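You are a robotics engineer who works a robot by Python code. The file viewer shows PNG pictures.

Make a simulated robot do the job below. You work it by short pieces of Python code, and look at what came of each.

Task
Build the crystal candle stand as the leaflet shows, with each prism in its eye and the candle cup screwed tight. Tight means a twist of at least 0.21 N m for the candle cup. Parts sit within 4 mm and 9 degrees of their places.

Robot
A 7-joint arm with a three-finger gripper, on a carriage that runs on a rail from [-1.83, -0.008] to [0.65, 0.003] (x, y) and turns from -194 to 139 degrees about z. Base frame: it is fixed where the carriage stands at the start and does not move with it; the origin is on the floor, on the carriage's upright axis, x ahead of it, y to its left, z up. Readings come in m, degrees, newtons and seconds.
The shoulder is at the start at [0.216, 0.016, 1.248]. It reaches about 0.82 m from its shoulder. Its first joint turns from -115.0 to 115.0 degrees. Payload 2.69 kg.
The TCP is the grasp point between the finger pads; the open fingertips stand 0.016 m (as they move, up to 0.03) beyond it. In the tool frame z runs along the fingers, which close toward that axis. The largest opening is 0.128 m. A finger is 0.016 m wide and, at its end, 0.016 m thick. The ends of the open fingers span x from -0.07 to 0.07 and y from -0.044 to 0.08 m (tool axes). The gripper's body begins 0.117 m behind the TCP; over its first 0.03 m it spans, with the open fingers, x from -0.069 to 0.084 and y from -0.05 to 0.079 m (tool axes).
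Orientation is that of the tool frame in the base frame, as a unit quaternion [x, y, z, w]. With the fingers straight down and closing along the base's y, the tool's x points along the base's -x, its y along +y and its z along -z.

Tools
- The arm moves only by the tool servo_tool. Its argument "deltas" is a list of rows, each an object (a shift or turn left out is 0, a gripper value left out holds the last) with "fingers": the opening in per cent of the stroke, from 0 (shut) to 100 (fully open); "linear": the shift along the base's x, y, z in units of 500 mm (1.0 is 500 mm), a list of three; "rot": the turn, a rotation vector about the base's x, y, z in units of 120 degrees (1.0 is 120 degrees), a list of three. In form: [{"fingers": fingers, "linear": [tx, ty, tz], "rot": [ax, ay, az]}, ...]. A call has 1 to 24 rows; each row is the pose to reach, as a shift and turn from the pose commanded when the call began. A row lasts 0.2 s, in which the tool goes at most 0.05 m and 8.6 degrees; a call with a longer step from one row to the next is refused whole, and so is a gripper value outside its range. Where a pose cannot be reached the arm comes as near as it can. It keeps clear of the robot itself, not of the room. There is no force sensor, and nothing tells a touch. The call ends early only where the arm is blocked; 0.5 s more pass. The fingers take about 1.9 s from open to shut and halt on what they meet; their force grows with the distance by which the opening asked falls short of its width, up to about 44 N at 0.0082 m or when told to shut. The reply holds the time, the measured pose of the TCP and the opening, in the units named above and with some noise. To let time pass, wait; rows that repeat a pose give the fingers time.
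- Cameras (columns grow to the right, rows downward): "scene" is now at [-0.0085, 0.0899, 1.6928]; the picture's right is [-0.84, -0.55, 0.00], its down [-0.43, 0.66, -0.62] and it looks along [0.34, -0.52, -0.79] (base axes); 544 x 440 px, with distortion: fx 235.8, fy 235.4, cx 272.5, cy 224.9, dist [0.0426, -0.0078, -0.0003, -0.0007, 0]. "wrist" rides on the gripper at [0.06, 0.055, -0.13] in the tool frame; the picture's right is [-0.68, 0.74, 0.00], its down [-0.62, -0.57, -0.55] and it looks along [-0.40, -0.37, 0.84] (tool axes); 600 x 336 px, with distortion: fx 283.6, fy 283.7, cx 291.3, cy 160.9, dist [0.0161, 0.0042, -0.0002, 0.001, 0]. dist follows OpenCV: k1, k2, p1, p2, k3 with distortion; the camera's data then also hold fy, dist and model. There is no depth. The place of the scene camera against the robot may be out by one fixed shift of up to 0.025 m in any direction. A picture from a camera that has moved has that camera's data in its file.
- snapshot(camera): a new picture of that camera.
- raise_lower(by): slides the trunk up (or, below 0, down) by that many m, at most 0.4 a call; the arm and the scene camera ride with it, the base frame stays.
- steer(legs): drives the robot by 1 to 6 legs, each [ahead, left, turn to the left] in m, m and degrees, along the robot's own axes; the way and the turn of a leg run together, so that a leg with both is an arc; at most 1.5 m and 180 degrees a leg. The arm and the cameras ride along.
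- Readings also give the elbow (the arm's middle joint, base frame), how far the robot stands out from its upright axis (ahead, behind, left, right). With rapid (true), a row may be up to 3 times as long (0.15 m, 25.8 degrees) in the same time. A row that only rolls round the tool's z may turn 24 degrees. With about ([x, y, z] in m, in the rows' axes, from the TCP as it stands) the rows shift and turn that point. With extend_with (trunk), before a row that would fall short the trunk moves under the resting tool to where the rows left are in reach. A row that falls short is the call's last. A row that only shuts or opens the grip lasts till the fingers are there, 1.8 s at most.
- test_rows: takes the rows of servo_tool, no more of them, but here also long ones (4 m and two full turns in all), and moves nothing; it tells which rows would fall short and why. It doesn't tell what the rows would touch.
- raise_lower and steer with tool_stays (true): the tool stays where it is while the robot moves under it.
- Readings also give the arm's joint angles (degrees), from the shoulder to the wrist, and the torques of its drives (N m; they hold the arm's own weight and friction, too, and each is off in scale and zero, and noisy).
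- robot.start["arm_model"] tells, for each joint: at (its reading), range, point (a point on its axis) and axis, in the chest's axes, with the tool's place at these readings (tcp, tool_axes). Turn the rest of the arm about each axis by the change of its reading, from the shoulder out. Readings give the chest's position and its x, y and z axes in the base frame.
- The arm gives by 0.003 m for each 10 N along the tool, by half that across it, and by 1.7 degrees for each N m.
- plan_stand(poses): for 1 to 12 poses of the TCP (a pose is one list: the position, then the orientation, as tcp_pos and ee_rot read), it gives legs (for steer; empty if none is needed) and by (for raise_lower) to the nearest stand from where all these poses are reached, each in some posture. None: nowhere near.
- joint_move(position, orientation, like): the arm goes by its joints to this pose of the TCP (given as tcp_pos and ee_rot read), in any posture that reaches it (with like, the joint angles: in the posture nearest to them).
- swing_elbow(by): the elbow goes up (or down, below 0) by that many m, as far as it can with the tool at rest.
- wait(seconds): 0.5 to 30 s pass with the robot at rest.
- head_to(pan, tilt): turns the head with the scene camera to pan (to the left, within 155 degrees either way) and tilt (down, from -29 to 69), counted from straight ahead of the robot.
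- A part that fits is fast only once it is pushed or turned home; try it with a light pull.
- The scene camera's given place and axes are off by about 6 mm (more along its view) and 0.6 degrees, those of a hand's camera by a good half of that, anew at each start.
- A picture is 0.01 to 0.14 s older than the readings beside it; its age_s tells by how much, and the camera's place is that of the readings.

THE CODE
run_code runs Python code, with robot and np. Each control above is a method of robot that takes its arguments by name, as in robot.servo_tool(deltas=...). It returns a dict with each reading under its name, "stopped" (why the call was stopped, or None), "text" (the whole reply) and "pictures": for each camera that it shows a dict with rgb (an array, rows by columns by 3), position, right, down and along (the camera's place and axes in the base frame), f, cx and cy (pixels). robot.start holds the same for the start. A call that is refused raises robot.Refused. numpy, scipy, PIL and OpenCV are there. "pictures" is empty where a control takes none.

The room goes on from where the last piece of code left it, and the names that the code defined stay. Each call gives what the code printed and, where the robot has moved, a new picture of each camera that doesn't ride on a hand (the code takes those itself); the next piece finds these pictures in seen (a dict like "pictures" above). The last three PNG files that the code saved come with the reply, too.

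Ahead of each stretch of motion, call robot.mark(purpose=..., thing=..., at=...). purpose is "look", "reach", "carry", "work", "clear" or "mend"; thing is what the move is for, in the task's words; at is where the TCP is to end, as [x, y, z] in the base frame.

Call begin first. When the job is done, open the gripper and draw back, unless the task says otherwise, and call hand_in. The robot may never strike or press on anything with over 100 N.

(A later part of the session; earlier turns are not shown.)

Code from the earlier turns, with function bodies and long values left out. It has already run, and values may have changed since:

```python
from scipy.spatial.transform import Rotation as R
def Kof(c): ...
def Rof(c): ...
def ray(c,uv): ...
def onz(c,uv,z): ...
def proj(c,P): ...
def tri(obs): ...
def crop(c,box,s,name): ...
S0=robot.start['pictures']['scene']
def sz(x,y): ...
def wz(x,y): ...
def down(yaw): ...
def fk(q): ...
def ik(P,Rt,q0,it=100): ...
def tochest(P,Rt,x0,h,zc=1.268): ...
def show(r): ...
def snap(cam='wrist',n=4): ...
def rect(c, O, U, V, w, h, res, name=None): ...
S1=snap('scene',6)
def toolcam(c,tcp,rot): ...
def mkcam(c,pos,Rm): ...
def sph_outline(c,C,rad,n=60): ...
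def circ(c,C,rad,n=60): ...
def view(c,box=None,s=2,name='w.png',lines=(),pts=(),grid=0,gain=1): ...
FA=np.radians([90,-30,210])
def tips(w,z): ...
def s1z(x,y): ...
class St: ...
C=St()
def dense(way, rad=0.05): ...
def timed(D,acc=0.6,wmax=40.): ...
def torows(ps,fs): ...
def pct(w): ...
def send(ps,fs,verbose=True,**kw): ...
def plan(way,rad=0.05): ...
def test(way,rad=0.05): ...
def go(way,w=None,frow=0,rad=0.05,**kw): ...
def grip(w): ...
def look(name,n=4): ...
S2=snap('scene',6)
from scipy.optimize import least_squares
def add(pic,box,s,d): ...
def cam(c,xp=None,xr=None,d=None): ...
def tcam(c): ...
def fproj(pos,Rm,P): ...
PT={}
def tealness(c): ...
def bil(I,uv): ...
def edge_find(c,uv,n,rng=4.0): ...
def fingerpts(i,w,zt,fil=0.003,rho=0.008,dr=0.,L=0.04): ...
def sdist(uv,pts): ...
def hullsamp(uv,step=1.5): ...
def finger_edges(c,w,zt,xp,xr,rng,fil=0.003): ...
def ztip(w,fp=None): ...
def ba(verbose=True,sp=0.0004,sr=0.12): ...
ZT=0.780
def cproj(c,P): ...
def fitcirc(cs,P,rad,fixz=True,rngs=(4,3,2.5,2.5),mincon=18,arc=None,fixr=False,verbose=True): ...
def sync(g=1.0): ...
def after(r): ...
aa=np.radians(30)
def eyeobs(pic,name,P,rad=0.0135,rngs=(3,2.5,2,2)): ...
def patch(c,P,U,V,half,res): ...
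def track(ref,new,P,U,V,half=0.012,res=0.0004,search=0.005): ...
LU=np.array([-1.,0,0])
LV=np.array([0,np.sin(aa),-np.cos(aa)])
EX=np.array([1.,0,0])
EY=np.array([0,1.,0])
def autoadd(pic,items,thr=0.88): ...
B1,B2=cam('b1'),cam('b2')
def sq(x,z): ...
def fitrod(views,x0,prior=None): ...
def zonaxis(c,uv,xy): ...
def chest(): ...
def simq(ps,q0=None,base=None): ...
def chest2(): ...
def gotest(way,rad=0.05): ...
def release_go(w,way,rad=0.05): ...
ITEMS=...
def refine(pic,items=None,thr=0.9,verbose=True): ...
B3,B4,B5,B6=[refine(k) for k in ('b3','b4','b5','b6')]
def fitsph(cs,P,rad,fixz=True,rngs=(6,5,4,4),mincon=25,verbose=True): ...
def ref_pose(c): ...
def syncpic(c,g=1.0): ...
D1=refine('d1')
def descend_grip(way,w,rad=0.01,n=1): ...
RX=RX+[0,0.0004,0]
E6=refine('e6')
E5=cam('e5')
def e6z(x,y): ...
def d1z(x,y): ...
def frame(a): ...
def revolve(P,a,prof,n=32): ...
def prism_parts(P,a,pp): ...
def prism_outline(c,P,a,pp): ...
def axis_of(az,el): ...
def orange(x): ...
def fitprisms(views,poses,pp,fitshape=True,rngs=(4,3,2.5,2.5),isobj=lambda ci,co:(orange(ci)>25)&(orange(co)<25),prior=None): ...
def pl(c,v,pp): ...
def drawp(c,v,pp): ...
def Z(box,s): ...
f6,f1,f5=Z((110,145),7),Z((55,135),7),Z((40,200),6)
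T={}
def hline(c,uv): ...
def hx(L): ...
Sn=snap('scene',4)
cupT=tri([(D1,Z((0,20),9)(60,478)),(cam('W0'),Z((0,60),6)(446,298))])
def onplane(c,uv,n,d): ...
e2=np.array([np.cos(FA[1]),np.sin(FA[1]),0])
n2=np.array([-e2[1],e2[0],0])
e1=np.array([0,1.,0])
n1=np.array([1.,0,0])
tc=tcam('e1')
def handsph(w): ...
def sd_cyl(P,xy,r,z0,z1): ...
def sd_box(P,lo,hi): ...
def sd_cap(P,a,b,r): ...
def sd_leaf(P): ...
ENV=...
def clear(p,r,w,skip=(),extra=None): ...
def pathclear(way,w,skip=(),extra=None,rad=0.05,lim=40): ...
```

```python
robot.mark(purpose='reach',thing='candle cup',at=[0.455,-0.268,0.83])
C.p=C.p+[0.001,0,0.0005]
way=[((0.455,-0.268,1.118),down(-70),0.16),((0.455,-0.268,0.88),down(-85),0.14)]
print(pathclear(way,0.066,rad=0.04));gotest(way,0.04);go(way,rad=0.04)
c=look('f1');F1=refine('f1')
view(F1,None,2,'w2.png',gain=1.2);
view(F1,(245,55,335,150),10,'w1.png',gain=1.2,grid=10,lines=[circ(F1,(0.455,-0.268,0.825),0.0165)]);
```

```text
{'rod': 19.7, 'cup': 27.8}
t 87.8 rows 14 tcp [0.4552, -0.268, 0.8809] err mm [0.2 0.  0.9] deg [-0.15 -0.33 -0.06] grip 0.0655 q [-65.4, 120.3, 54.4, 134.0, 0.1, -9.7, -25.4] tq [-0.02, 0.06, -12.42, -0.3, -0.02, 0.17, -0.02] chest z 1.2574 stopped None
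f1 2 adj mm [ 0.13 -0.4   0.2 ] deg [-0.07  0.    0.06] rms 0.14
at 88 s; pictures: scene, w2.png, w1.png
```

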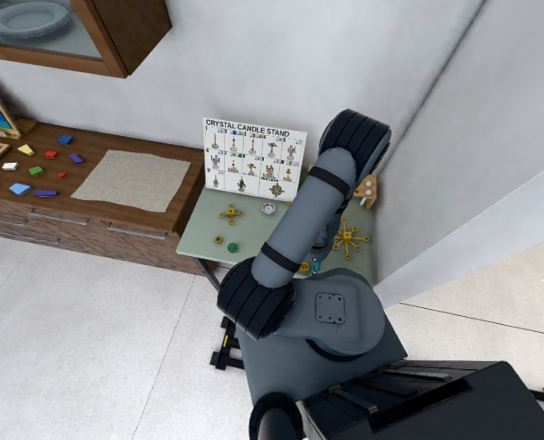

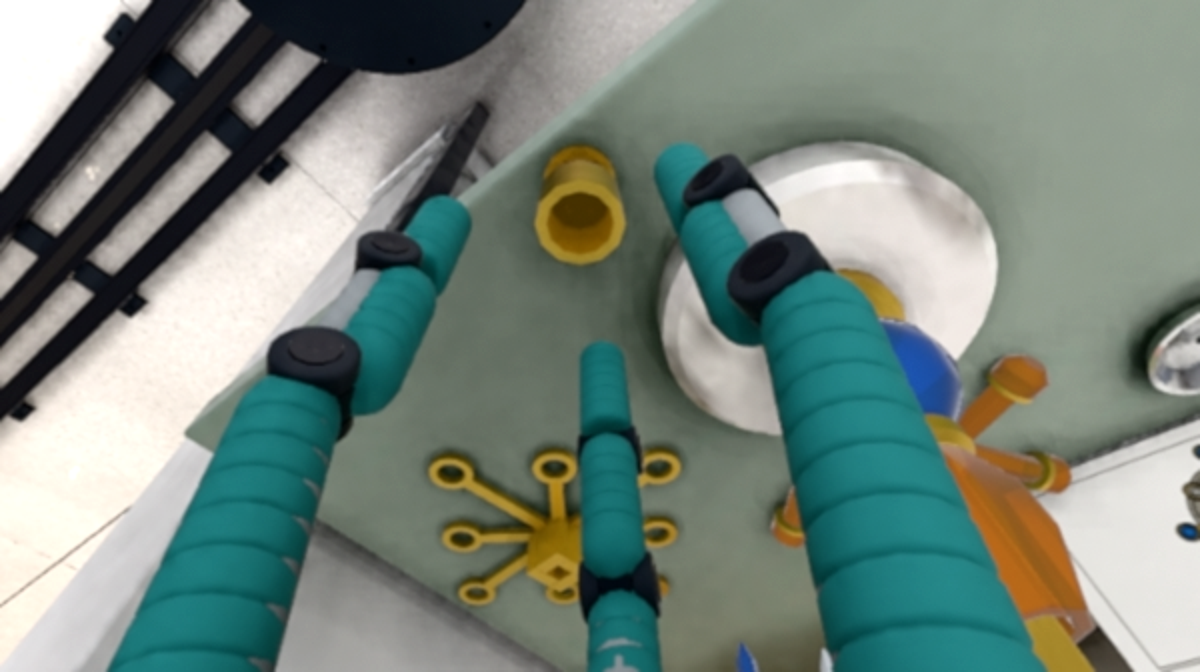

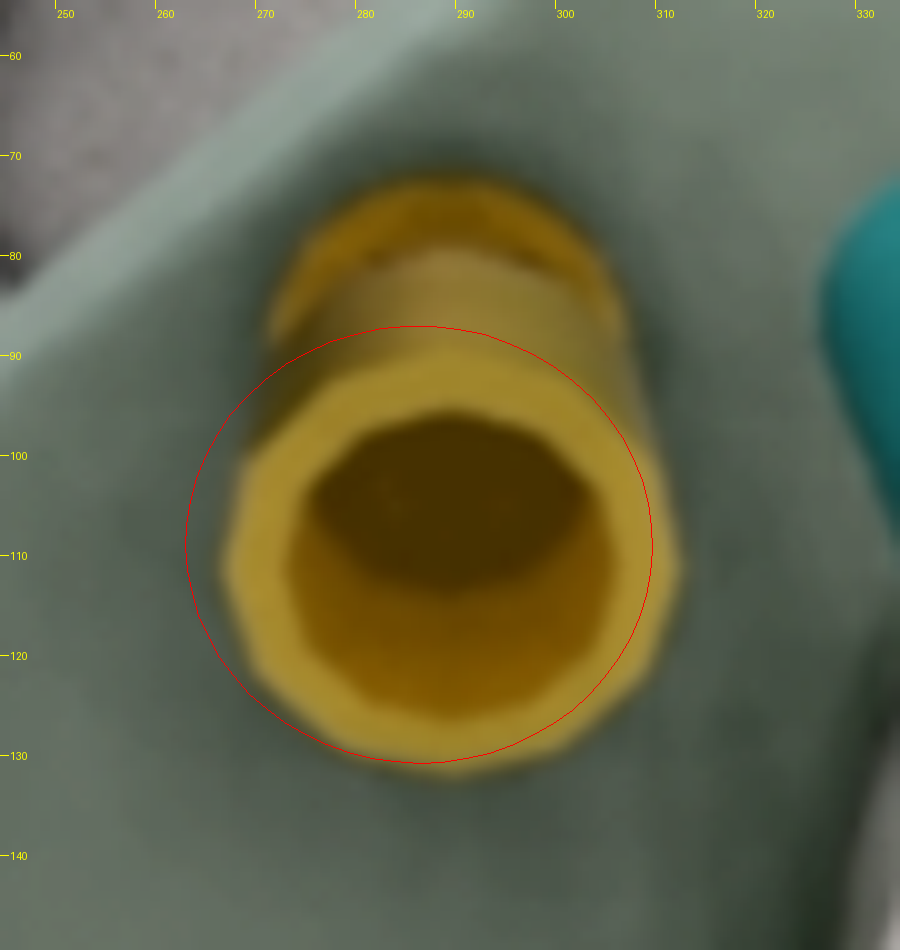

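```python
h=fitcirc([F1],np.r_[onz(F1,Z((245,55),10)(451,565),0.825)],0.0115)
h=fitcirc([F1,D1],h[:3],0.0115,fixz=False)
ho=fitcirc([F1],h[:3],0.016,arc=(150,330))
CUP=h[:3].copy()
print('floor z',zonaxis(F1,Z((245,55),10)(450,597),CUP[:2]+0.0113*np.array([np.cos(np.radians(-128)),np.sin(np.radians(-128))])))
sync(0.5)
descend_grip([((CUP[0],CUP[1],0.831),down(-85),0.045)],0.0275)
c=look('f2');F2=refine('f2')
zt=c['tcp'][2]-CUP[2];h=fitcirc([tcam(c)],(0,0,zt),0.0115)
view(F2,(230,80,350,200),8,'w1.png',gain=1.3,lines=[circ(tcam(c),(0,0,zt),0.0115)],grid=10);
```

```text
circle [ 0.456  -0.2704  0.825 ] dia mm 23.2 rms 0.12 n 72
circle [ 0.4564 -0.2698  0.8262] dia mm 23.0 rms 0.24 n 113
circle [ 0.4564 -0.2699  0.8262] dia mm 31.6 rms 0.13 n 50
floor z (np.float64(0.8057), array([-0.28,  0.03]))
t 90.5 rows 8 tcp [0.4577, -0.2706, 0.8309] err mm [ 1.3 -0.8 -0.1] deg [ 0.16  0.01 -0.06] grip 0.0313 q [-66.1, 119.7, 65.2, 127.6, 4.1, -14.7, -25.7] tq [0.01, 0.08, -12.62, -0.1, -0.11, 0.08, 0.03] chest z 1.2574 stopped None
f2 no features
circle [-0.      0.0007  0.0047] dia mm 23.7 rms 0.42 n 59
at 91 s; pictures: scene, w1.png
```

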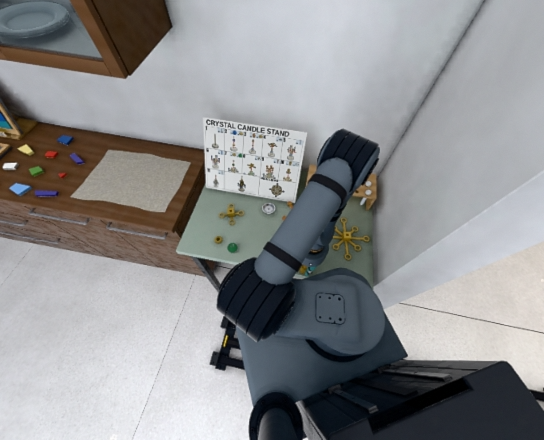

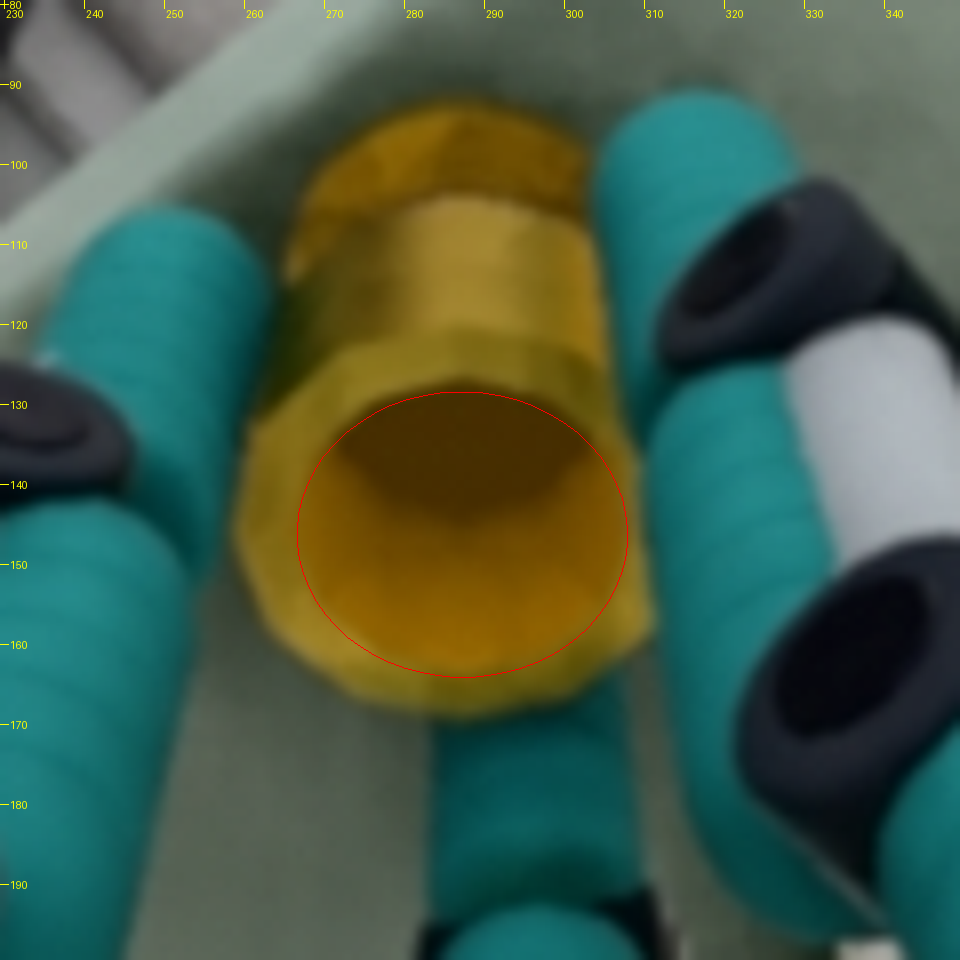

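```python
PARK=np.array([0.712,-0.388,0])
robot.mark(purpose='carry',thing='candle cup',at=[PARK[0],PARK[1],0.831])
way=[((0.457,-0.266,0.895),down(-85),0.1,0.03),((0.60,-0.268,0.905),down(-75),0.16),(PARK+[0,0,0.90],down(-60),0.16,0.03),(PARK+[0,0,0.85],down(-60),0.08,0.004),(PARK+[0,0,0.8305],down(-60),0.025)]
print(pathclear(way,0.032,skip=('cup',),extra=np.array([[0,0,0.035,0.02]])));gotest(way);go(way)
c=look('f3');F3=refine('f3')
view(F3,None,2,'w2.png',gain=1.2,lines=[circ(tcam(c),(0,0,0.006),0.0115)]);
```

```text
{'table': -4.5, 'marble': 26.6, 'star4': 38.2, 'rod': 39.8}
t 94.8 rows 20 tcp [0.7122, -0.3875, 0.8313] err mm [0.2 0.5 0.8] deg [0.13 0.45 0.16] grip 0.0313 q [-61.2, 67.0, 68.6, 97.1, -5.1, 16.8, -9.6] tq [0.7, -0.22, -15.45, -2.85, 0.07, -0.01, -0.05] chest z 1.2563 stopped None
f3 no features
at 95 s; pictures: scene, w2.png
```

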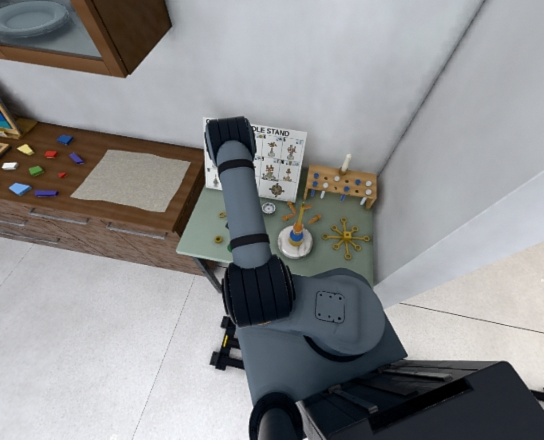

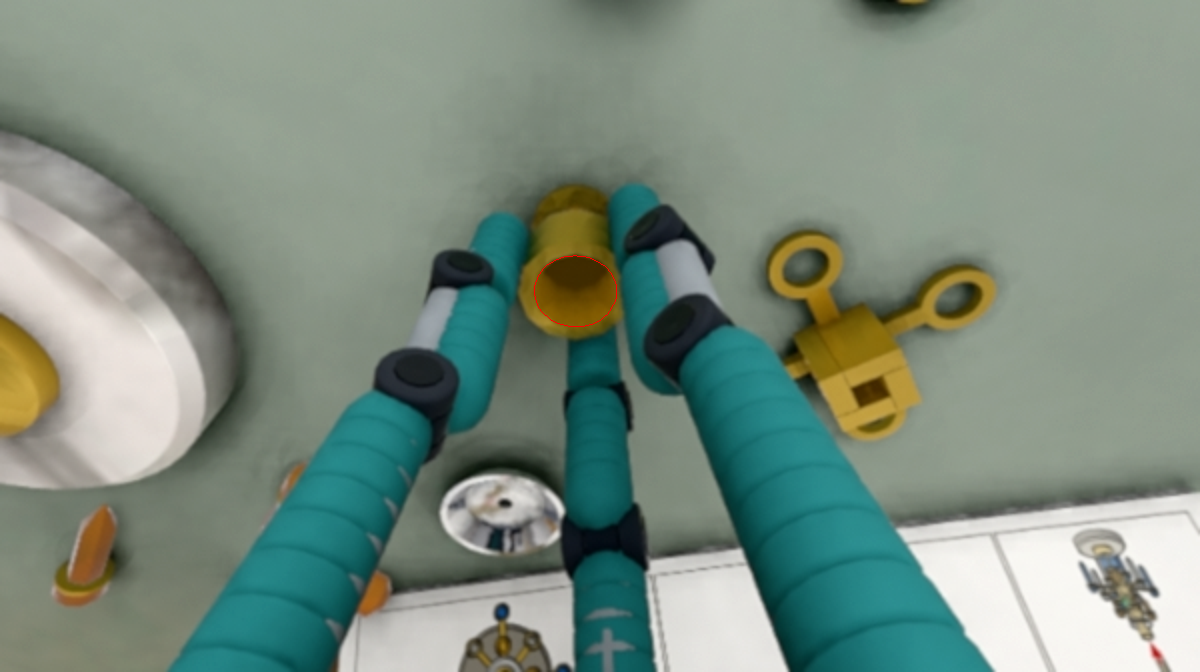

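```python
ENV['cup']=lambda P:sd_cyl(P,PARK,0.02,0.78,0.827)
S8=np.mean([PT['e8%d'%i] for i in range(8)],0);print(S8)
robot.mark(purpose='reach',thing='big star',at=[S8[0],S8[1],0.818])
way=[((PARK[0],PARK[1],0.90),down(-60),0.12,0.02),((0.60,-0.50,1.0),down(-70)),((0.41,-0.50,1.0),down(-81.4)),((S8[0]-0.003,S8[1],0.92),down(-81.4),0.2,0.03),((S8[0]-0.003,S8[1],0.868),down(-81.4),0.1)]
print(pathclear(way,0.066))
release_go(0.066,way)
c=look('g1');G1=refine('g1')
view(G1,None,2,'w2.png',gain=1.2);
view(G1,(250,65,330,145),10,'w1.png',gain=1.2,grid=10);
```

```text
[ 0.306  -0.4438  0.7864]
{'cup': 13.0, 'table': 21.1, 'star4': 34.2, 'green': 36.3}
t 99.7 rows 19 tcp [0.3026, -0.4444, 0.868] err mm [-0.4 -0.6  0. ] deg [0.15 0.17 0.32] grip 0.0664 q [-23.6, 90.5, 62.3, 99.5, -5.6, 21.0, -51.2] tq [-0.64, 0.49, -15.78, -2.49, 0.03, -0.03, 0.02] chest z 1.2566 stopped None
g1 no features
at 100 s; pictures: scene, w2.png, w1.png
```

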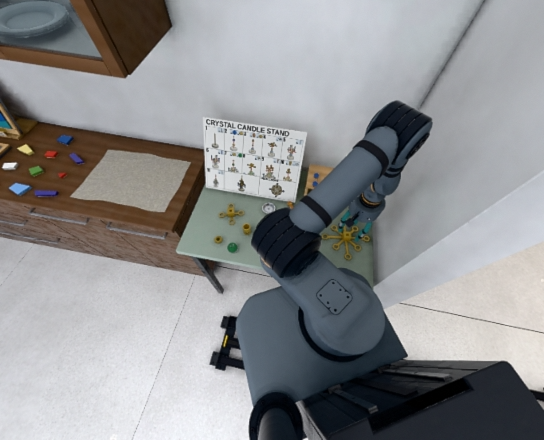

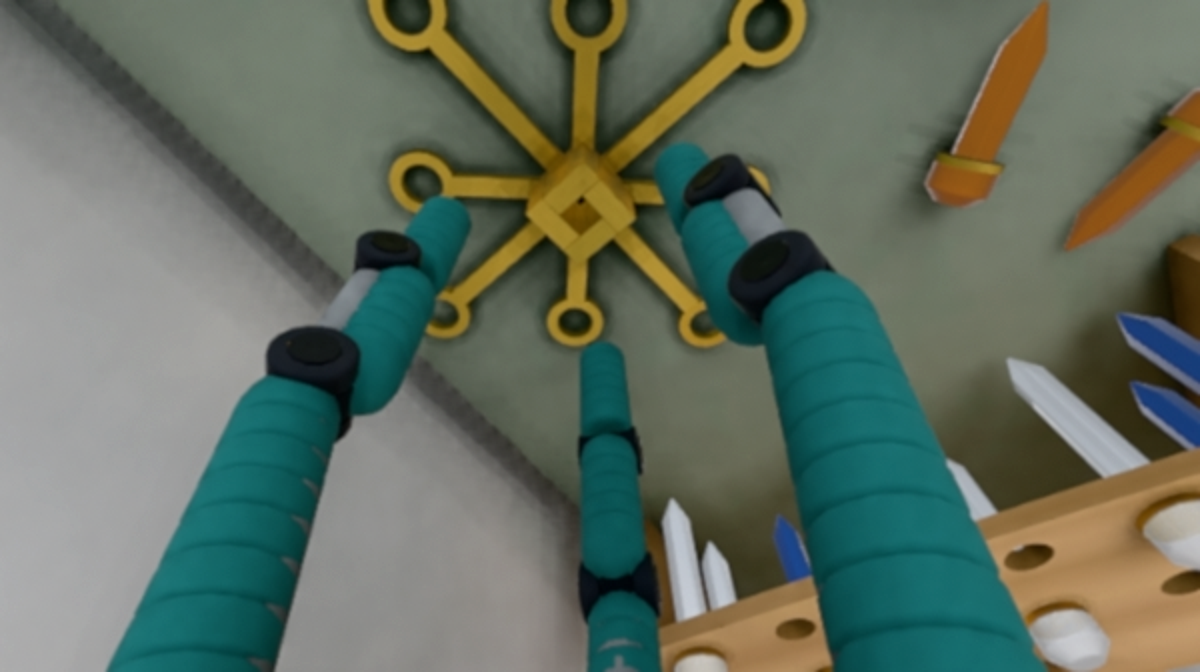

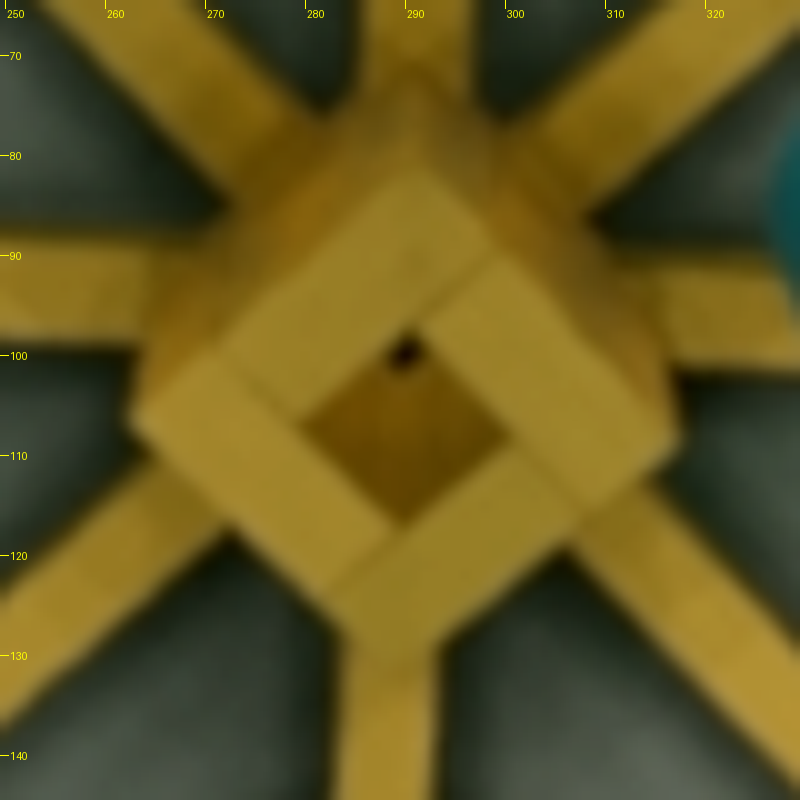

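```python
g1=Z((250,65),10);e5=Z((30,20),7)
HC=[tri([(G1,g1(*a)),(E5,e5(*b))]) for a,b in (((127,418),(415,686)),((683,440),(668,817)))]
print(HC)
zh=np.mean([h[0][2] for h in HC])
Q=onz(G1,[g1(296,426),g1(412,320),g1(517,437),g1(403,533)],zh);print('hole',Q.mean(0),np.linalg.norm(Q-np.roll(Q,1,0),axis=1))
print('hub side',np.linalg.norm(HC[0][0]-HC[1][0])/np.sqrt(2))
for i in range(8):
    o=fitcirc([G1],PT['e8%d'%i]*[1,1,0]+[0,0,0.786],0.0125,verbose=False);n_=fitcirc([G1],o[:3],0.0075,verbose=False,rngs=(2,2,2));print(i,o[:2],(o[:2]-PT['e8%d'%i][:2])*1e3,o[3]*2,n_[3]*2)
view(E5,(260,255,315,336),14,'w1.png',gain=1.3,grid=5);
view(B5,(260,255,315,336),14,'w2.png',gain=1.3,grid=5);
```

```text
[(array([ 0.2885, -0.4331,  0.8096]), [array([0.5, 0.3]), array([-0.3, -0.4])]), (array([ 0.3204, -0.4563,  0.8093]), [array([0.2, 0.2]), array([-0.1, -0.2])])]
hole [ 0.3044 -0.4445  0.8094] [0.0113 0.0114 0.0115 0.0111]
hub side 0.027944511541383686
0 [ 0.2915 -0.3608] [-1.1778  0.1498] 0.024950660373855453 0.015665298380031344
1 [ 0.3407 -0.3944] [-1.6279 -0.1257] 0.024806447318926287 0.01563427621651801
2 [ 0.3878 -0.4311] [-1.2104  0.2937] 0.024872357018290592 0.0156256569646368
3 [ 0.3537 -0.4808] [-1.3163 -0.0845] 0.02617551090144101 0.018366633031532343
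4 [ 0.3177 -0.5272] [-0.7428  0.0064] 0.025427723552652232 0.015492128737996422
5 [ 0.2704 -0.4912] [-0.4444  0.7838] 0.020886517418951173 0.014569633626042605
6 [ 0.2211 -0.4568] [-2.1227 -0.2447] 0.025256826862448498 0.015430864162082952
7 [ 0.2548 -0.4079] [-2.0221 -0.2607] 0.025028030045332775 0.015522113237591843
at 100 s; pictures: w1.png, w2.png
```

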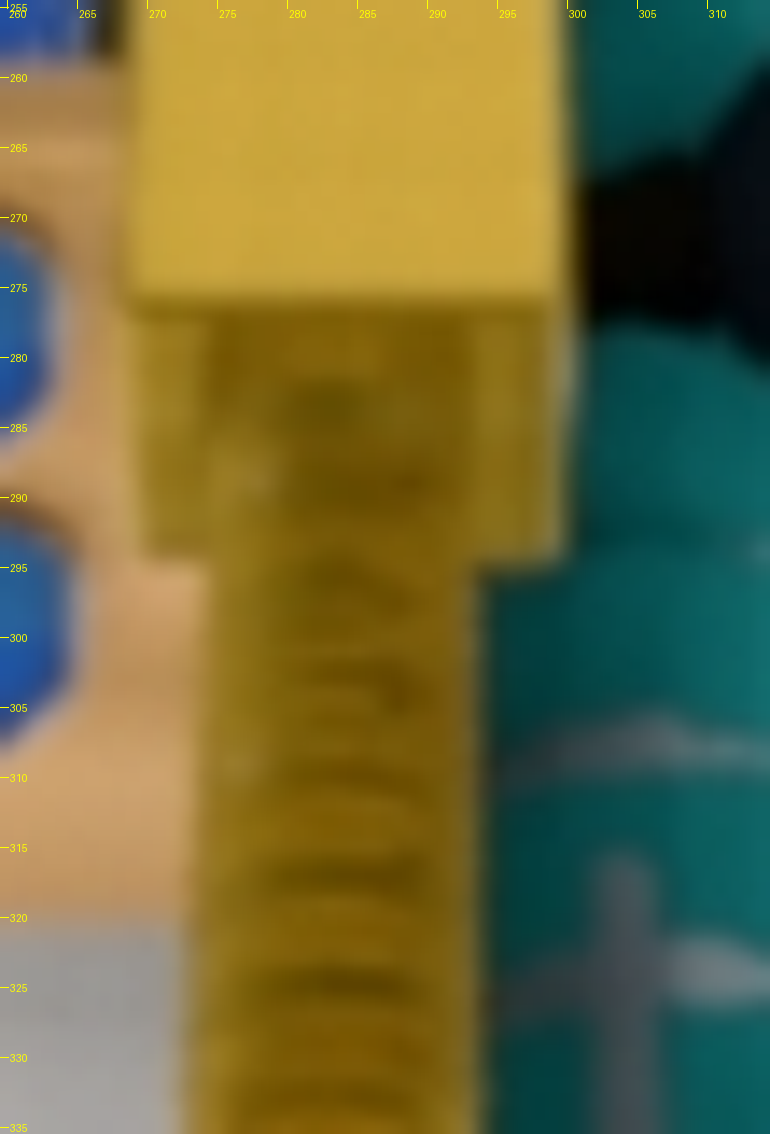

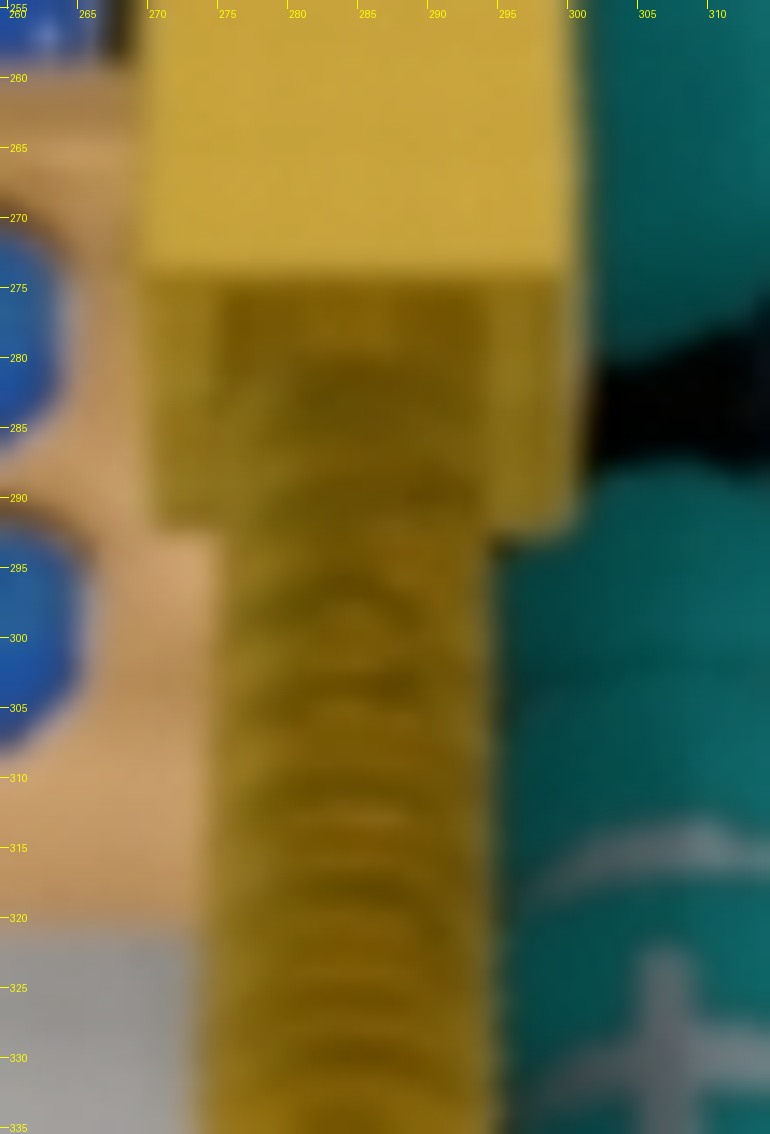

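```python
zz=Z((260,255),14)
for cc,q in ((E5,[(120,300),(580,298),(565,568),(142,560)]),(B5,[(138,270),(586,272),(576,540),(152,533)])):
    Q=onz(cc,[zz(*p) for p in q],1.048);d=np.roll(Q,-1,0)-Q
    print(Q.mean(0),np.linalg.norm(d,axis=1),((np.degrees(np.arctan2(d[:,1],d[:,0]))+45)%90-45).round(1))
print('thread',[zonaxis(E5,zz(330,y),(0.5072,-0.3733))[0] for y in (775,875,983,1096)])
HUB=np.array([0.3046,-0.4442,0]);yaw8=8.7
tg=HUB-0.003*np.array([np.cos(np.radians(yaw8)),np.sin(np.radians(yaw8)),0])
sync(0.6)
descend_grip([(tg+[0,0,0.8195],down(yaw8-90),0.04)],0.028)
c=look('g2');G2=cam('g2')
view(G2,None,2,'w2.png',gain=1.2);
view(G2,(245,85,345,185),9,'w1.png',gain=1.3,grid=10);
```

```text
[ 0.5085 -0.3761  1.048 ] [0.0097 0.0099 0.0095 0.0095] [ 0.9 -0.2 -1.4  1.1]
[ 0.5076 -0.3762  1.048 ] [0.0095 0.0097 0.0095 0.0095] [-0.1  0.4 -1.3  0.1]
thread [np.float64(1.0569), np.float64(1.0588), np.float64(1.0608), np.float64(1.0628)]
t 102.9 rows 9 tcp [0.3033, -0.4448, 0.8203] err mm [ 1.7 -0.1  0.8] deg [-0.16 -0.01 -0.1 ] grip 0.0337 q [-22.0, 89.0, 70.9, 95.0, -4.2, 16.3, -50.0] tq [-0.01, 0.09, -15.92, -2.31, -0.08, 0.11, 0.07] chest z 1.2566 stopped None
at 103 s; pictures: scene, w2.png, w1.png
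```

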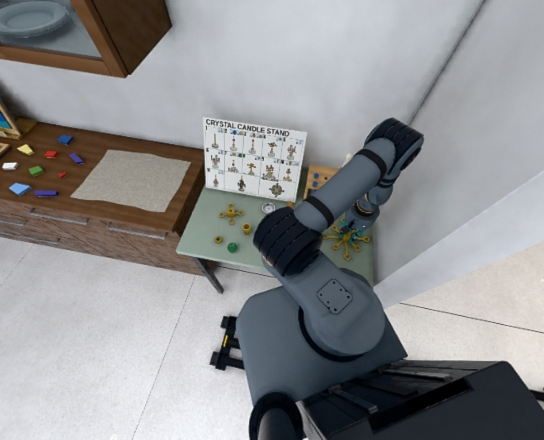

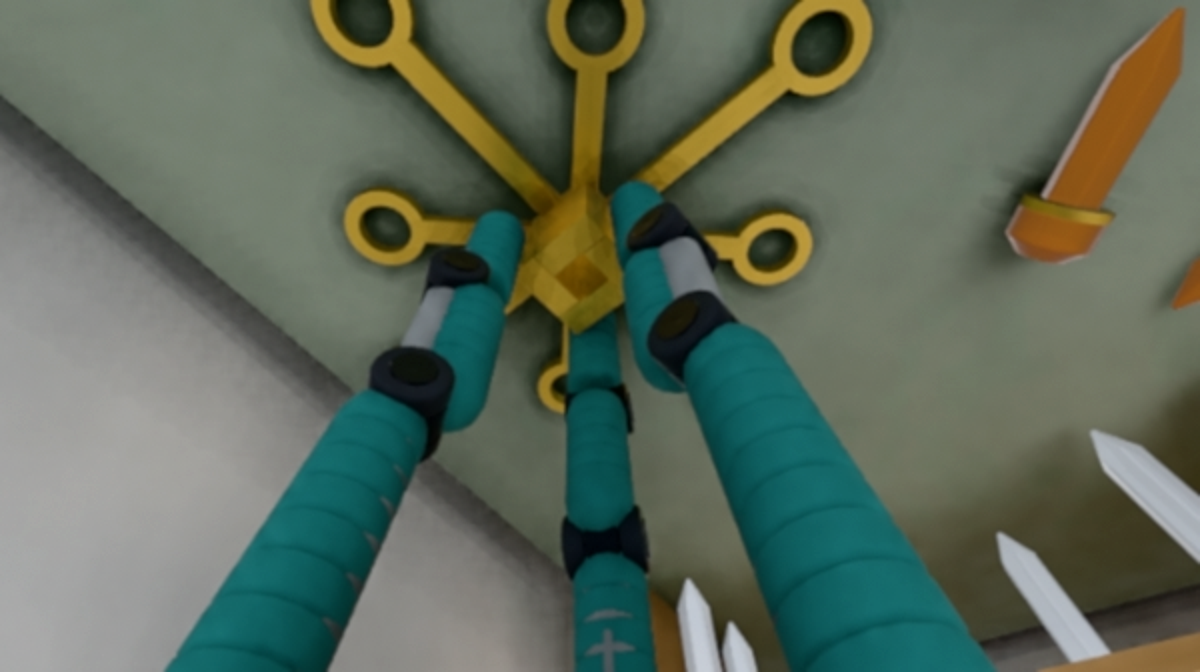

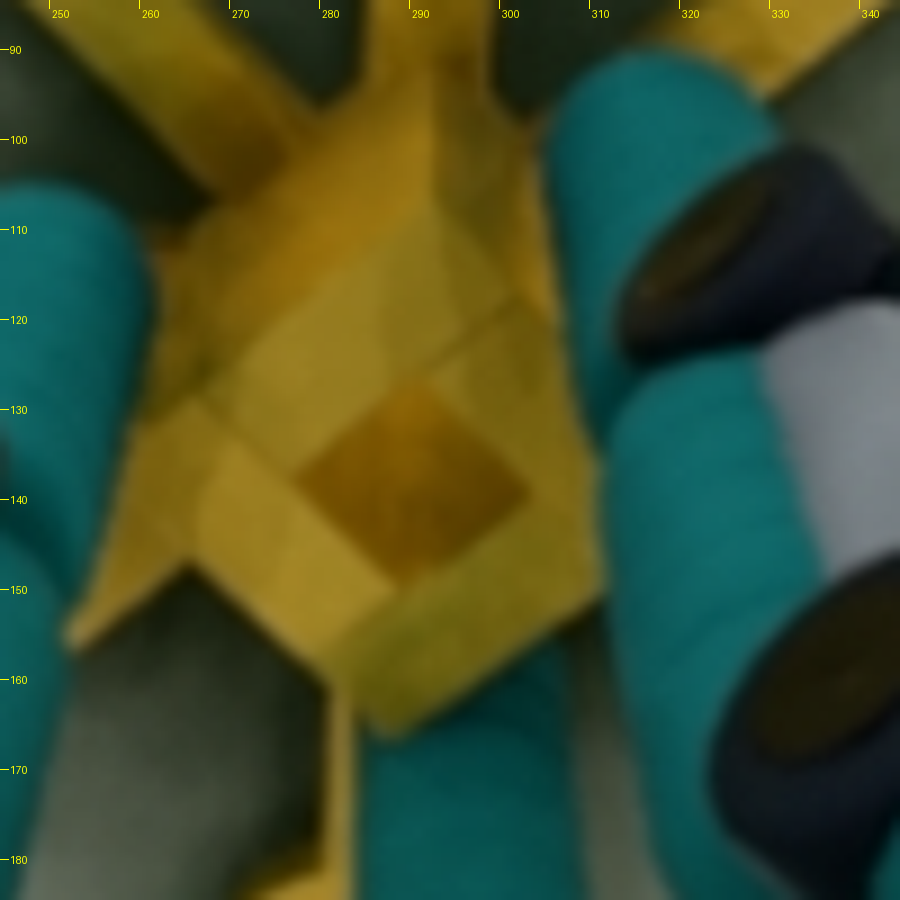

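```python
R8L,R8S,R4=0.0842,0.0604,0.0418
def stareyes(n):
    if n==8: return np.array([[(R8L if k%2==0 else R8S)*np.cos(k*np.pi/4),(R8L if k%2==0 else R8S)*np.sin(k*np.pi/4),0] for k in range(8)])
    return np.array([[R4*np.cos(k*np.pi/2),R4*np.sin(k*np.pi/2),0] for k in range(4)])
def fitstar(cs,p0,r0,n,holes=(),hz=0.0234,rngs=(4,3,2.2,2.2),pr=(0.002,1.0),skip=(),ro=0.0125,ri=0.0078):
    # frame: origin on the axis in the plane of the eyes' tops, z up ; holes: (cam,uv) of the hole's centre on the hub's top
    EY_=stareyes(n);t=np.linspace(0,2*np.pi,36,endpoint=False);U=np.c_[np.cos(t),np.sin(t),0*t];x=np.r_[np.zeros(6),ro,ri]
    def W(x,Q): return p0+x[:3]+(R.from_rotvec(x[3:6])*r0).apply(Q)
    for rng in rngs:
        E=[]
        for c in cs:
            for k,e0 in enumerate(EY_):
                if k in skip: continue
                for j,sg in ((6,1),(7,-1)):
                    Uk=U[(U@(-e0/np.linalg.norm(e0)))<0.88] if j==6 else U
                    uv=cproj(c,W(x,e0+x[j]*Uk));n_=cproj(c,W(x,e0+(x[j]+1e-4)*Uk))-uv;tg=cproj(c,W(x,e0+x[j]*(Uk+1e-3*np.c_[-Uk[:,1],Uk[:,0],Uk[:,2]])))-uv
                    m=np.c_[tg[:,1],-tg[:,0]];m/=np.linalg.norm(m,axis=1,keepdims=True);m*=np.sign((m*n_).sum(1))[:,None]*sg
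                    e,con,ci,co=edge_find(c,uv,m,min(rng,3) if j==7 else rng);tl=(co[:,1]+co[:,2])/2-co[:,0]
                    ok=(con>25)&(orange(ci)>55)&(orange(co)<orange(ci)-25)&(tl<28)&(uv.min(1)>3)&(uv[:,0]<596)&(uv[:,1]<332)
                    if ok.sum()>4: E.append((c,e0,j,Uk[ok],e[ok],m[ok]))
        def f(y):
            o=[((cproj(c,W(y,e0+y[j]*u))-e)*m).sum(1)/0.5 for c,e0,j,u,e,m in E]
            o+=[(cproj(c,W(y,[0,0,hz]))-uv)/0.15 for c,uv in holes]
            return np.r_[np.concatenate(o),(r0.inv().apply(y[:3])[2])/pr[0],np.degrees(r0.inv().apply(y[3:6])[:2])/pr[1]]
        s=least_squares(f,x,x_scale=[.001]*3+[.02]*3+[.001]*2,loss='soft_l1',f_scale=1.0);x=s.x
    p,r=p0+x[:3],R.from_rotvec(x[3:6])*r0
    print('star',p,'shift',(x[:3]*1e3).round(2),'rot',np.degrees(r0.inv().apply(x[3:6])).round(2),'dia',(x[6:]*2e3).round(1),'rms',(np.sqrt(np.mean(s.fun**2))*.5).round(2),len(s.fun))
    return p,r
def starlines(c,p,r,n):
    t=np.linspace(0,2*np.pi,40);U=np.c_[np.cos(t),np.sin(t),0*t]
    return [cproj(c,p+r.apply(e+q*U)) for e in stareyes(n) for q in (0.0078,0.0125)]+[cproj(c,p+r.apply(np.array([[1,1],[-1,1],[-1,-1],[1,-1],[1,1]])@np.array([[0.00565,0,0],[0,0.00565,0]])+[0,0,0.0234]))]
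zrot=lambda d:R.from_euler('z',d,degrees=True)
pG1,rG1=fitstar([G1],HUB+[0,0,0.786],zrot(8.7),8,holes=[(G1,g1(407,430))])
g2=Z((245,85),9)
rt=c['rot'];pT0=rt.inv().apply(HUB+[0.001,0,pG1[2]]-c['tcp']);rT0=rt.inv()*zrot(8.7)
pS,rS=fitstar([tcam(c)],pT0,rT0,8,holes=[(tcam(c),g2(411,487))])
print('in tool',pS,rS.apply([1,0,0]),rS.apply([0,0,1]))
view(G2,(140,0,450,220),4,'w1.png',gain=1.3,lines=starlines(tcam(c),pS,rS,8));
```

```text
star [ 0.3046 -0.4437  0.7873] shift [0.03 0.53 1.26] rot [0.24 0.49 0.05] dia [24.8 15.5] rms 0.35 303
star [0.0016 0.0036 0.032 ] shift [ 1.24  1.27 -1.02] rot [-0.68  0.56 -1.23] dia [24.8 15.6] rms 0.47 294
in tool [0.0016 0.0036 0.032 ] [-0.0198  0.9998  0.0096] [ 0.009   0.0097 -0.9999]
at 103 s; pictures: w1.png
```

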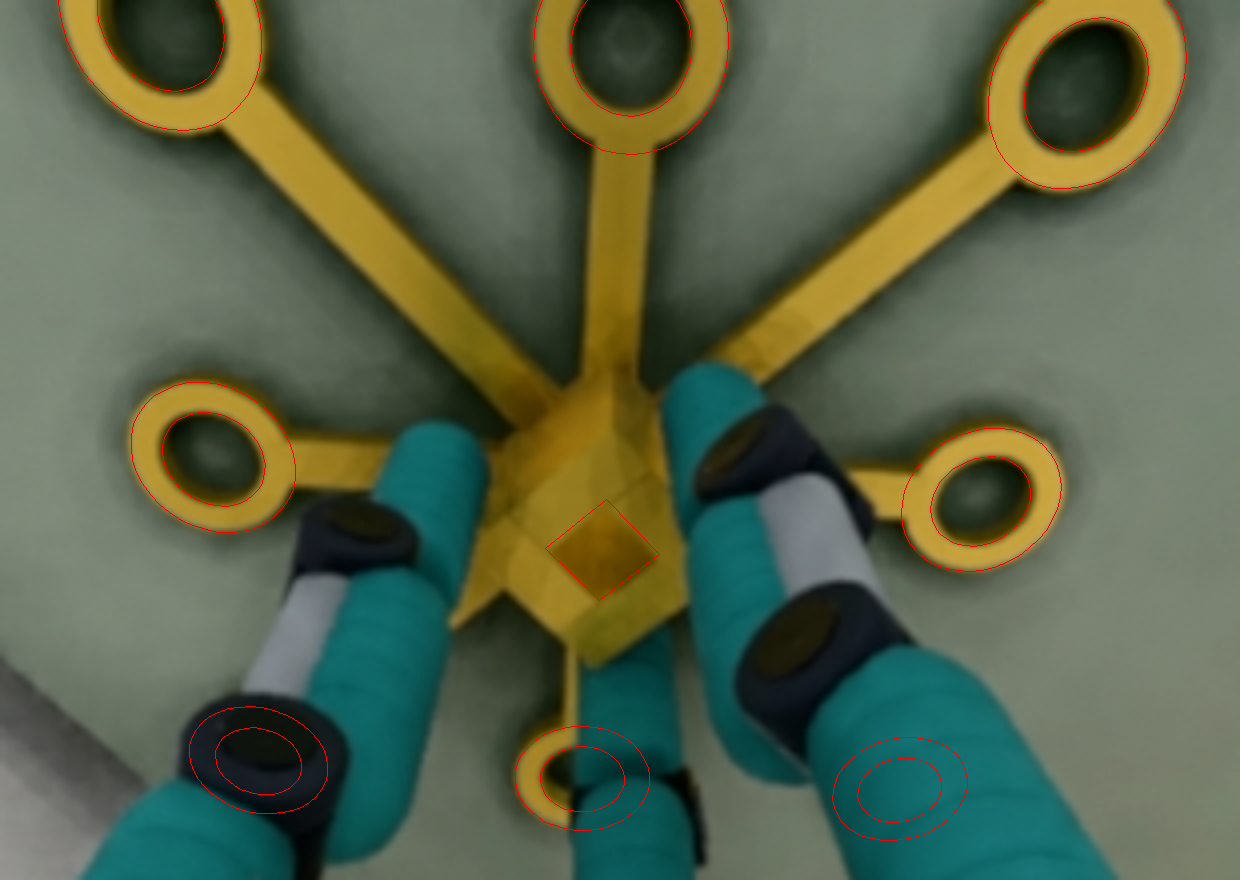

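```python
res=[]
for i in (0,1,2,3,4,6,7):
    cs=[E5,B5,E6,B1,F1]+([G1] if i in (0,1,2,7) else [])
    o=fitcirc(cs,np.r_[PT['e8%d'%i][:2],0.785],0.0078,fixz=False,verbose=False,rngs=(2,2,2));res.append((i,o));print(i,o)
P_={i:o for i,o in res};print('R long',np.linalg.norm(P_[0][:2]-P_[4][:2])/2,np.linalg.norm(P_[2][:2]-P_[6][:2])/2,'short',np.linalg.norm(P_[3][:2]-P_[7][:2])/2)
print('hole on hub top in tool',onz(tcam(c),g2(411,487),0.8203-0.8096))
```

```text
0 [ 0.2921 -0.3609  0.7855  0.0077]
1 [ 0.3413 -0.3948  0.785   0.0076]
2 [ 0.3884 -0.4317  0.7849  0.0076]
3 [ 0.3556 -0.4802  0.7869  0.0074]
4 [ 0.3177 -0.5282  0.7853  0.0074]
6 [ 0.2225 -0.4569  0.7867  0.0075]
7 [ 0.2555 -0.4079  0.7859  0.0076]
R long 0.08464808954334925 0.08390693832851873 short 0.061744594423180796
hole on hub top in tool [0.0004 0.0026 0.0107]
at 103 s; pictures: none, as the robot has not moved
```

```python
HOFF=np.array([0.0004,0.0026,0]);rr=down(-88.9);TG=RX-rr.apply(HOFF)
star_ex=np.array([[*(pS+rS.apply(e)+[0,0,0.004]),0.014] for e in stareyes(8)])
robot.mark(purpose='carry',thing='big star',at=[TG[0],TG[1],0.984])
way=[((C.p[0]+0.002,C.p[1],0.86),C.r,0.08,0.01),((0.345,-0.435,1.14),rr,0.18),(TG+[0,0,1.14],rr,0.15,0.012),(TG+[0,0,1.119],rr,0.04)]
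print(pathclear(way,0.034,extra=star_ex));gotest(way);go(way)
c=look('g3');G3=refine('g3')
pS2,rS2=fitstar([tcam(c)],pS,rS,8,holes=[(tcam(c),g2(411,487))])
view(G3,None,2,'w2.png',gain=1.2,lines=starlines(tcam(c),pS,rS,8));
view(G3,(245,55,345,175),8,'w1.png',gain=1.3,grid=10,lines=starlines(tcam(c),pS,rS,8)+[cproj(G3,sq([RX[0],RX[1],0.0096,0],[0.95,1.048])[[j,j+4]]) for j in range(4)]);
```

```text
{'table': -11.3, 'rod': 19.8, 'wall': 22.5}
t 107.2 rows 19 tcp [0.5065, -0.3759, 1.1187] err mm [ 1.5  0.7 -0.3] deg [ 0.24  0.25 -0.29] grip 0.033 q [-42.1, 81.6, 10.3, 122.3, -14.8, 55.4, -25.3] tq [0.73, -0.35, -9.71, -5.48, -0.05, 0.14, 0.01] chest z 1.2547 stopped None
g3 no features
star [0.0017 0.0034 0.033 ] shift [ 0.07 -0.25  1.  ] rot [ 0.01  0.42 -1.24] dia [25.5 15.2] rms 0.58 272
at 107 s; pictures: scene, w2.png, w1.png
```

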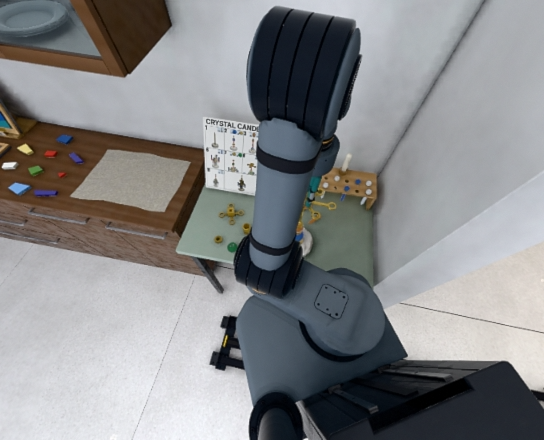

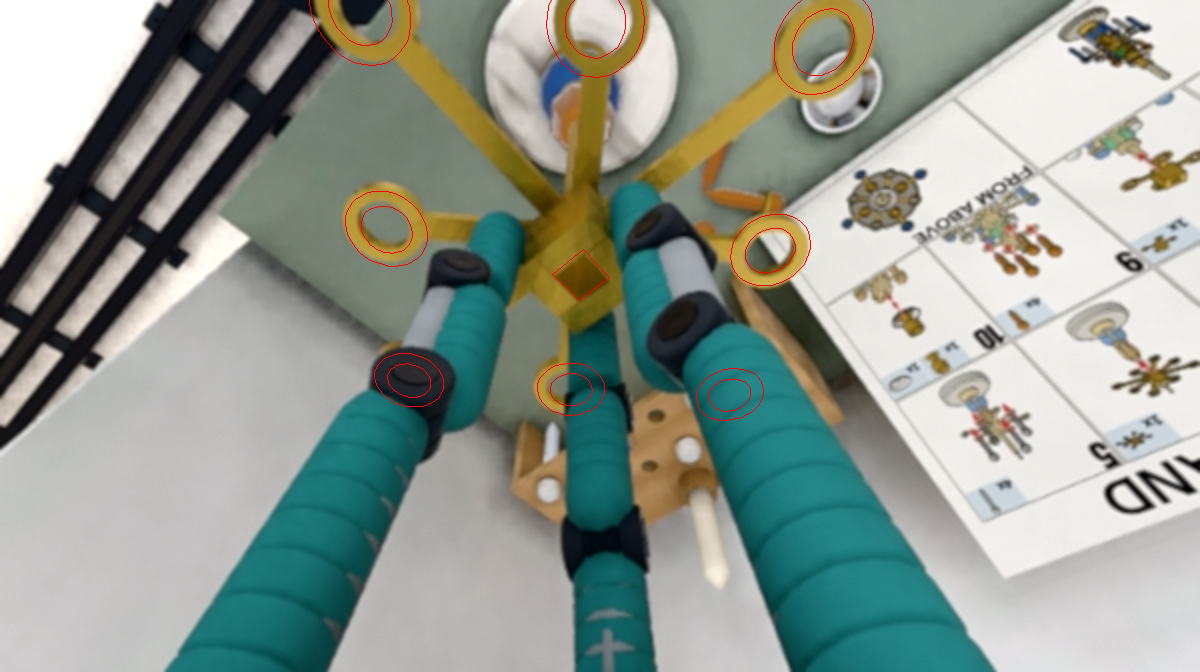

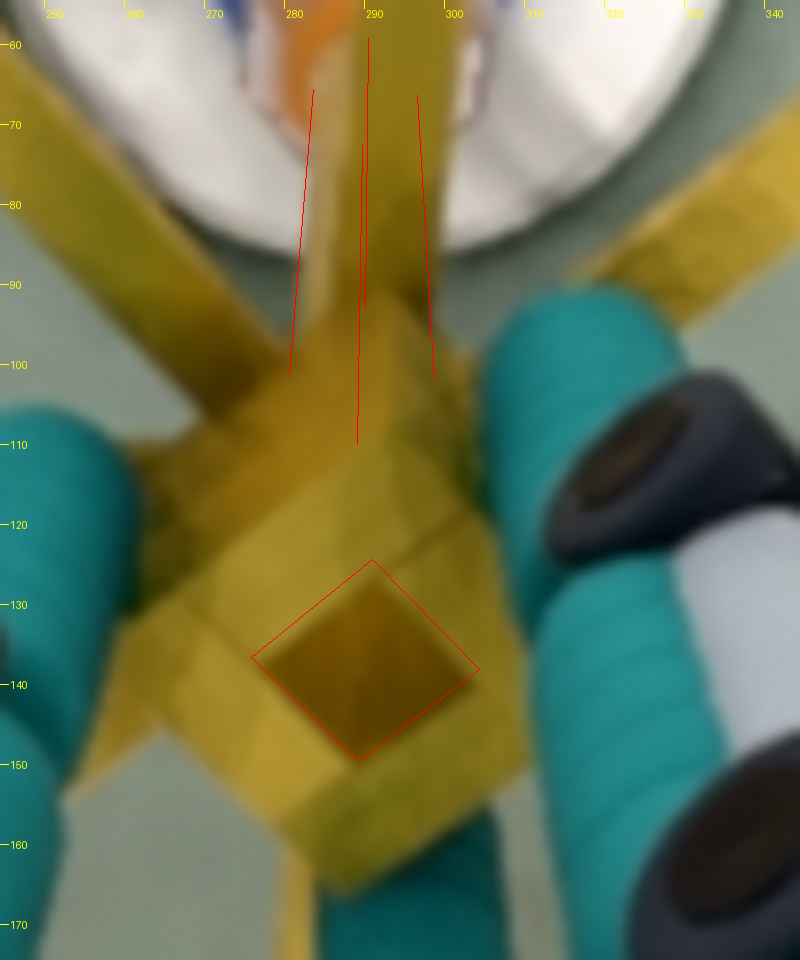

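```python
LP=np.array([PT[n] for n in ('G01','G02','G03','G12','G13','G21','G31','G32','G33','b2','g7','gi','r7')]);L0=LP.mean(0);LN=np.linalg.svd(LP-L0)[2][2];print(LN,(LP-L0)@LN)
w1z=Z((170,0),5);V1=cam('W1')
for n,uv in dict(fa=(322,574),cup10=(208,835),t10=(305,915),t9=(567,865),am9=(450,790),b5=(208,1000),s4=(475,1085),b4=(464,955),s8=(700,728),fin=(778,470),i10=(200,932)).items():
    PT[n]=onplane(V1,w1z(*uv),LN,L0@LN);ITEMS.append((n,'W1',LU,LV,0.012))
B6=cam('b6')
for n,uv in dict(hB4=(933,483),hF3=(741,347),hB2=(597,482)).items():
    PT[n]=onz(B6,f6(*uv),0.876);ITEMS.append((n,'b6',EX,EY,0.012))
ITEMS=[i for i in ITEMS if not i[0].startswith('e8')]
E6=refine('e6');G3=refine('g3');syncpic(c,0.7)
print('stud in e6',onz(E6,e6z(326,683),1.071))
rr=down(-87.6);TG=RX-rr.apply(HOFF)
go([(TG+[0,0,1.113],rr,0.03),(TG+[0,0,1.0915],rr,0.025)],rad=0.002)
c=look('g4');G4=refine('g4');print('pose',ref_pose(c)[0],'aim',TG)
pS3,rS3=fitstar([tcam(c)],pS2,rS2,8,holes=[(tcam(c),g2(411,487))])
view(G4,(260,110,320,170),15,'w1.png',gain=1.6,grid=5,lines=[circ(G4,RX+[0,0,1.071],0.003)]);
```

```text
[-0.0013  0.8674  0.4977] [-0.0004  0.0007 -0.0007  0.0006  0.0002 -0.0009 -0.0004  0.0016 -0.001   0.0002  0.0004 -0.0004  0.0002]
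e6 15 adj mm [0.31 0.01 0.22] deg [-0.1   0.04  0.06] rms 0.16
g3 10 adj mm [ 0.17 -0.1   0.16] deg [-0.04 -0.1  -0.03] rms 0.12
pose vs rod mm [-0.93  0.2 ] z 1.1189
stud in e6 [ 0.5073 -0.3771  1.071 ]
t 108.7 rows 6 tcp [0.5039, -0.3775, 1.0918] err mm [-1.1 -0.8  0.3] deg [0.   0.   0.19] grip 0.033 q [-42.7, 82.7, 14.0, 125.2, -12.3, 47.4, -25.3] tq [-0.28, 0.08, -10.95, -4.76, 0.01, 0.12, 0.03] chest z 1.2547 stopped None
g4 8 adj mm [-0.06  0.13 -0.1 ] deg [ 0.05  0.02 -0.08] rms 0.11
pose [ 0.5038 -0.3774  1.0917] aim [ 0.505  -0.3767  0.    ]
star [0.0015 0.0032 0.0333] shift [-0.11 -0.18  0.24] rot [ 0.05  0.11 -0.15] dia [25.5 15.2] rms 0.55 268
at 109 s; pictures: scene, w1.png
```

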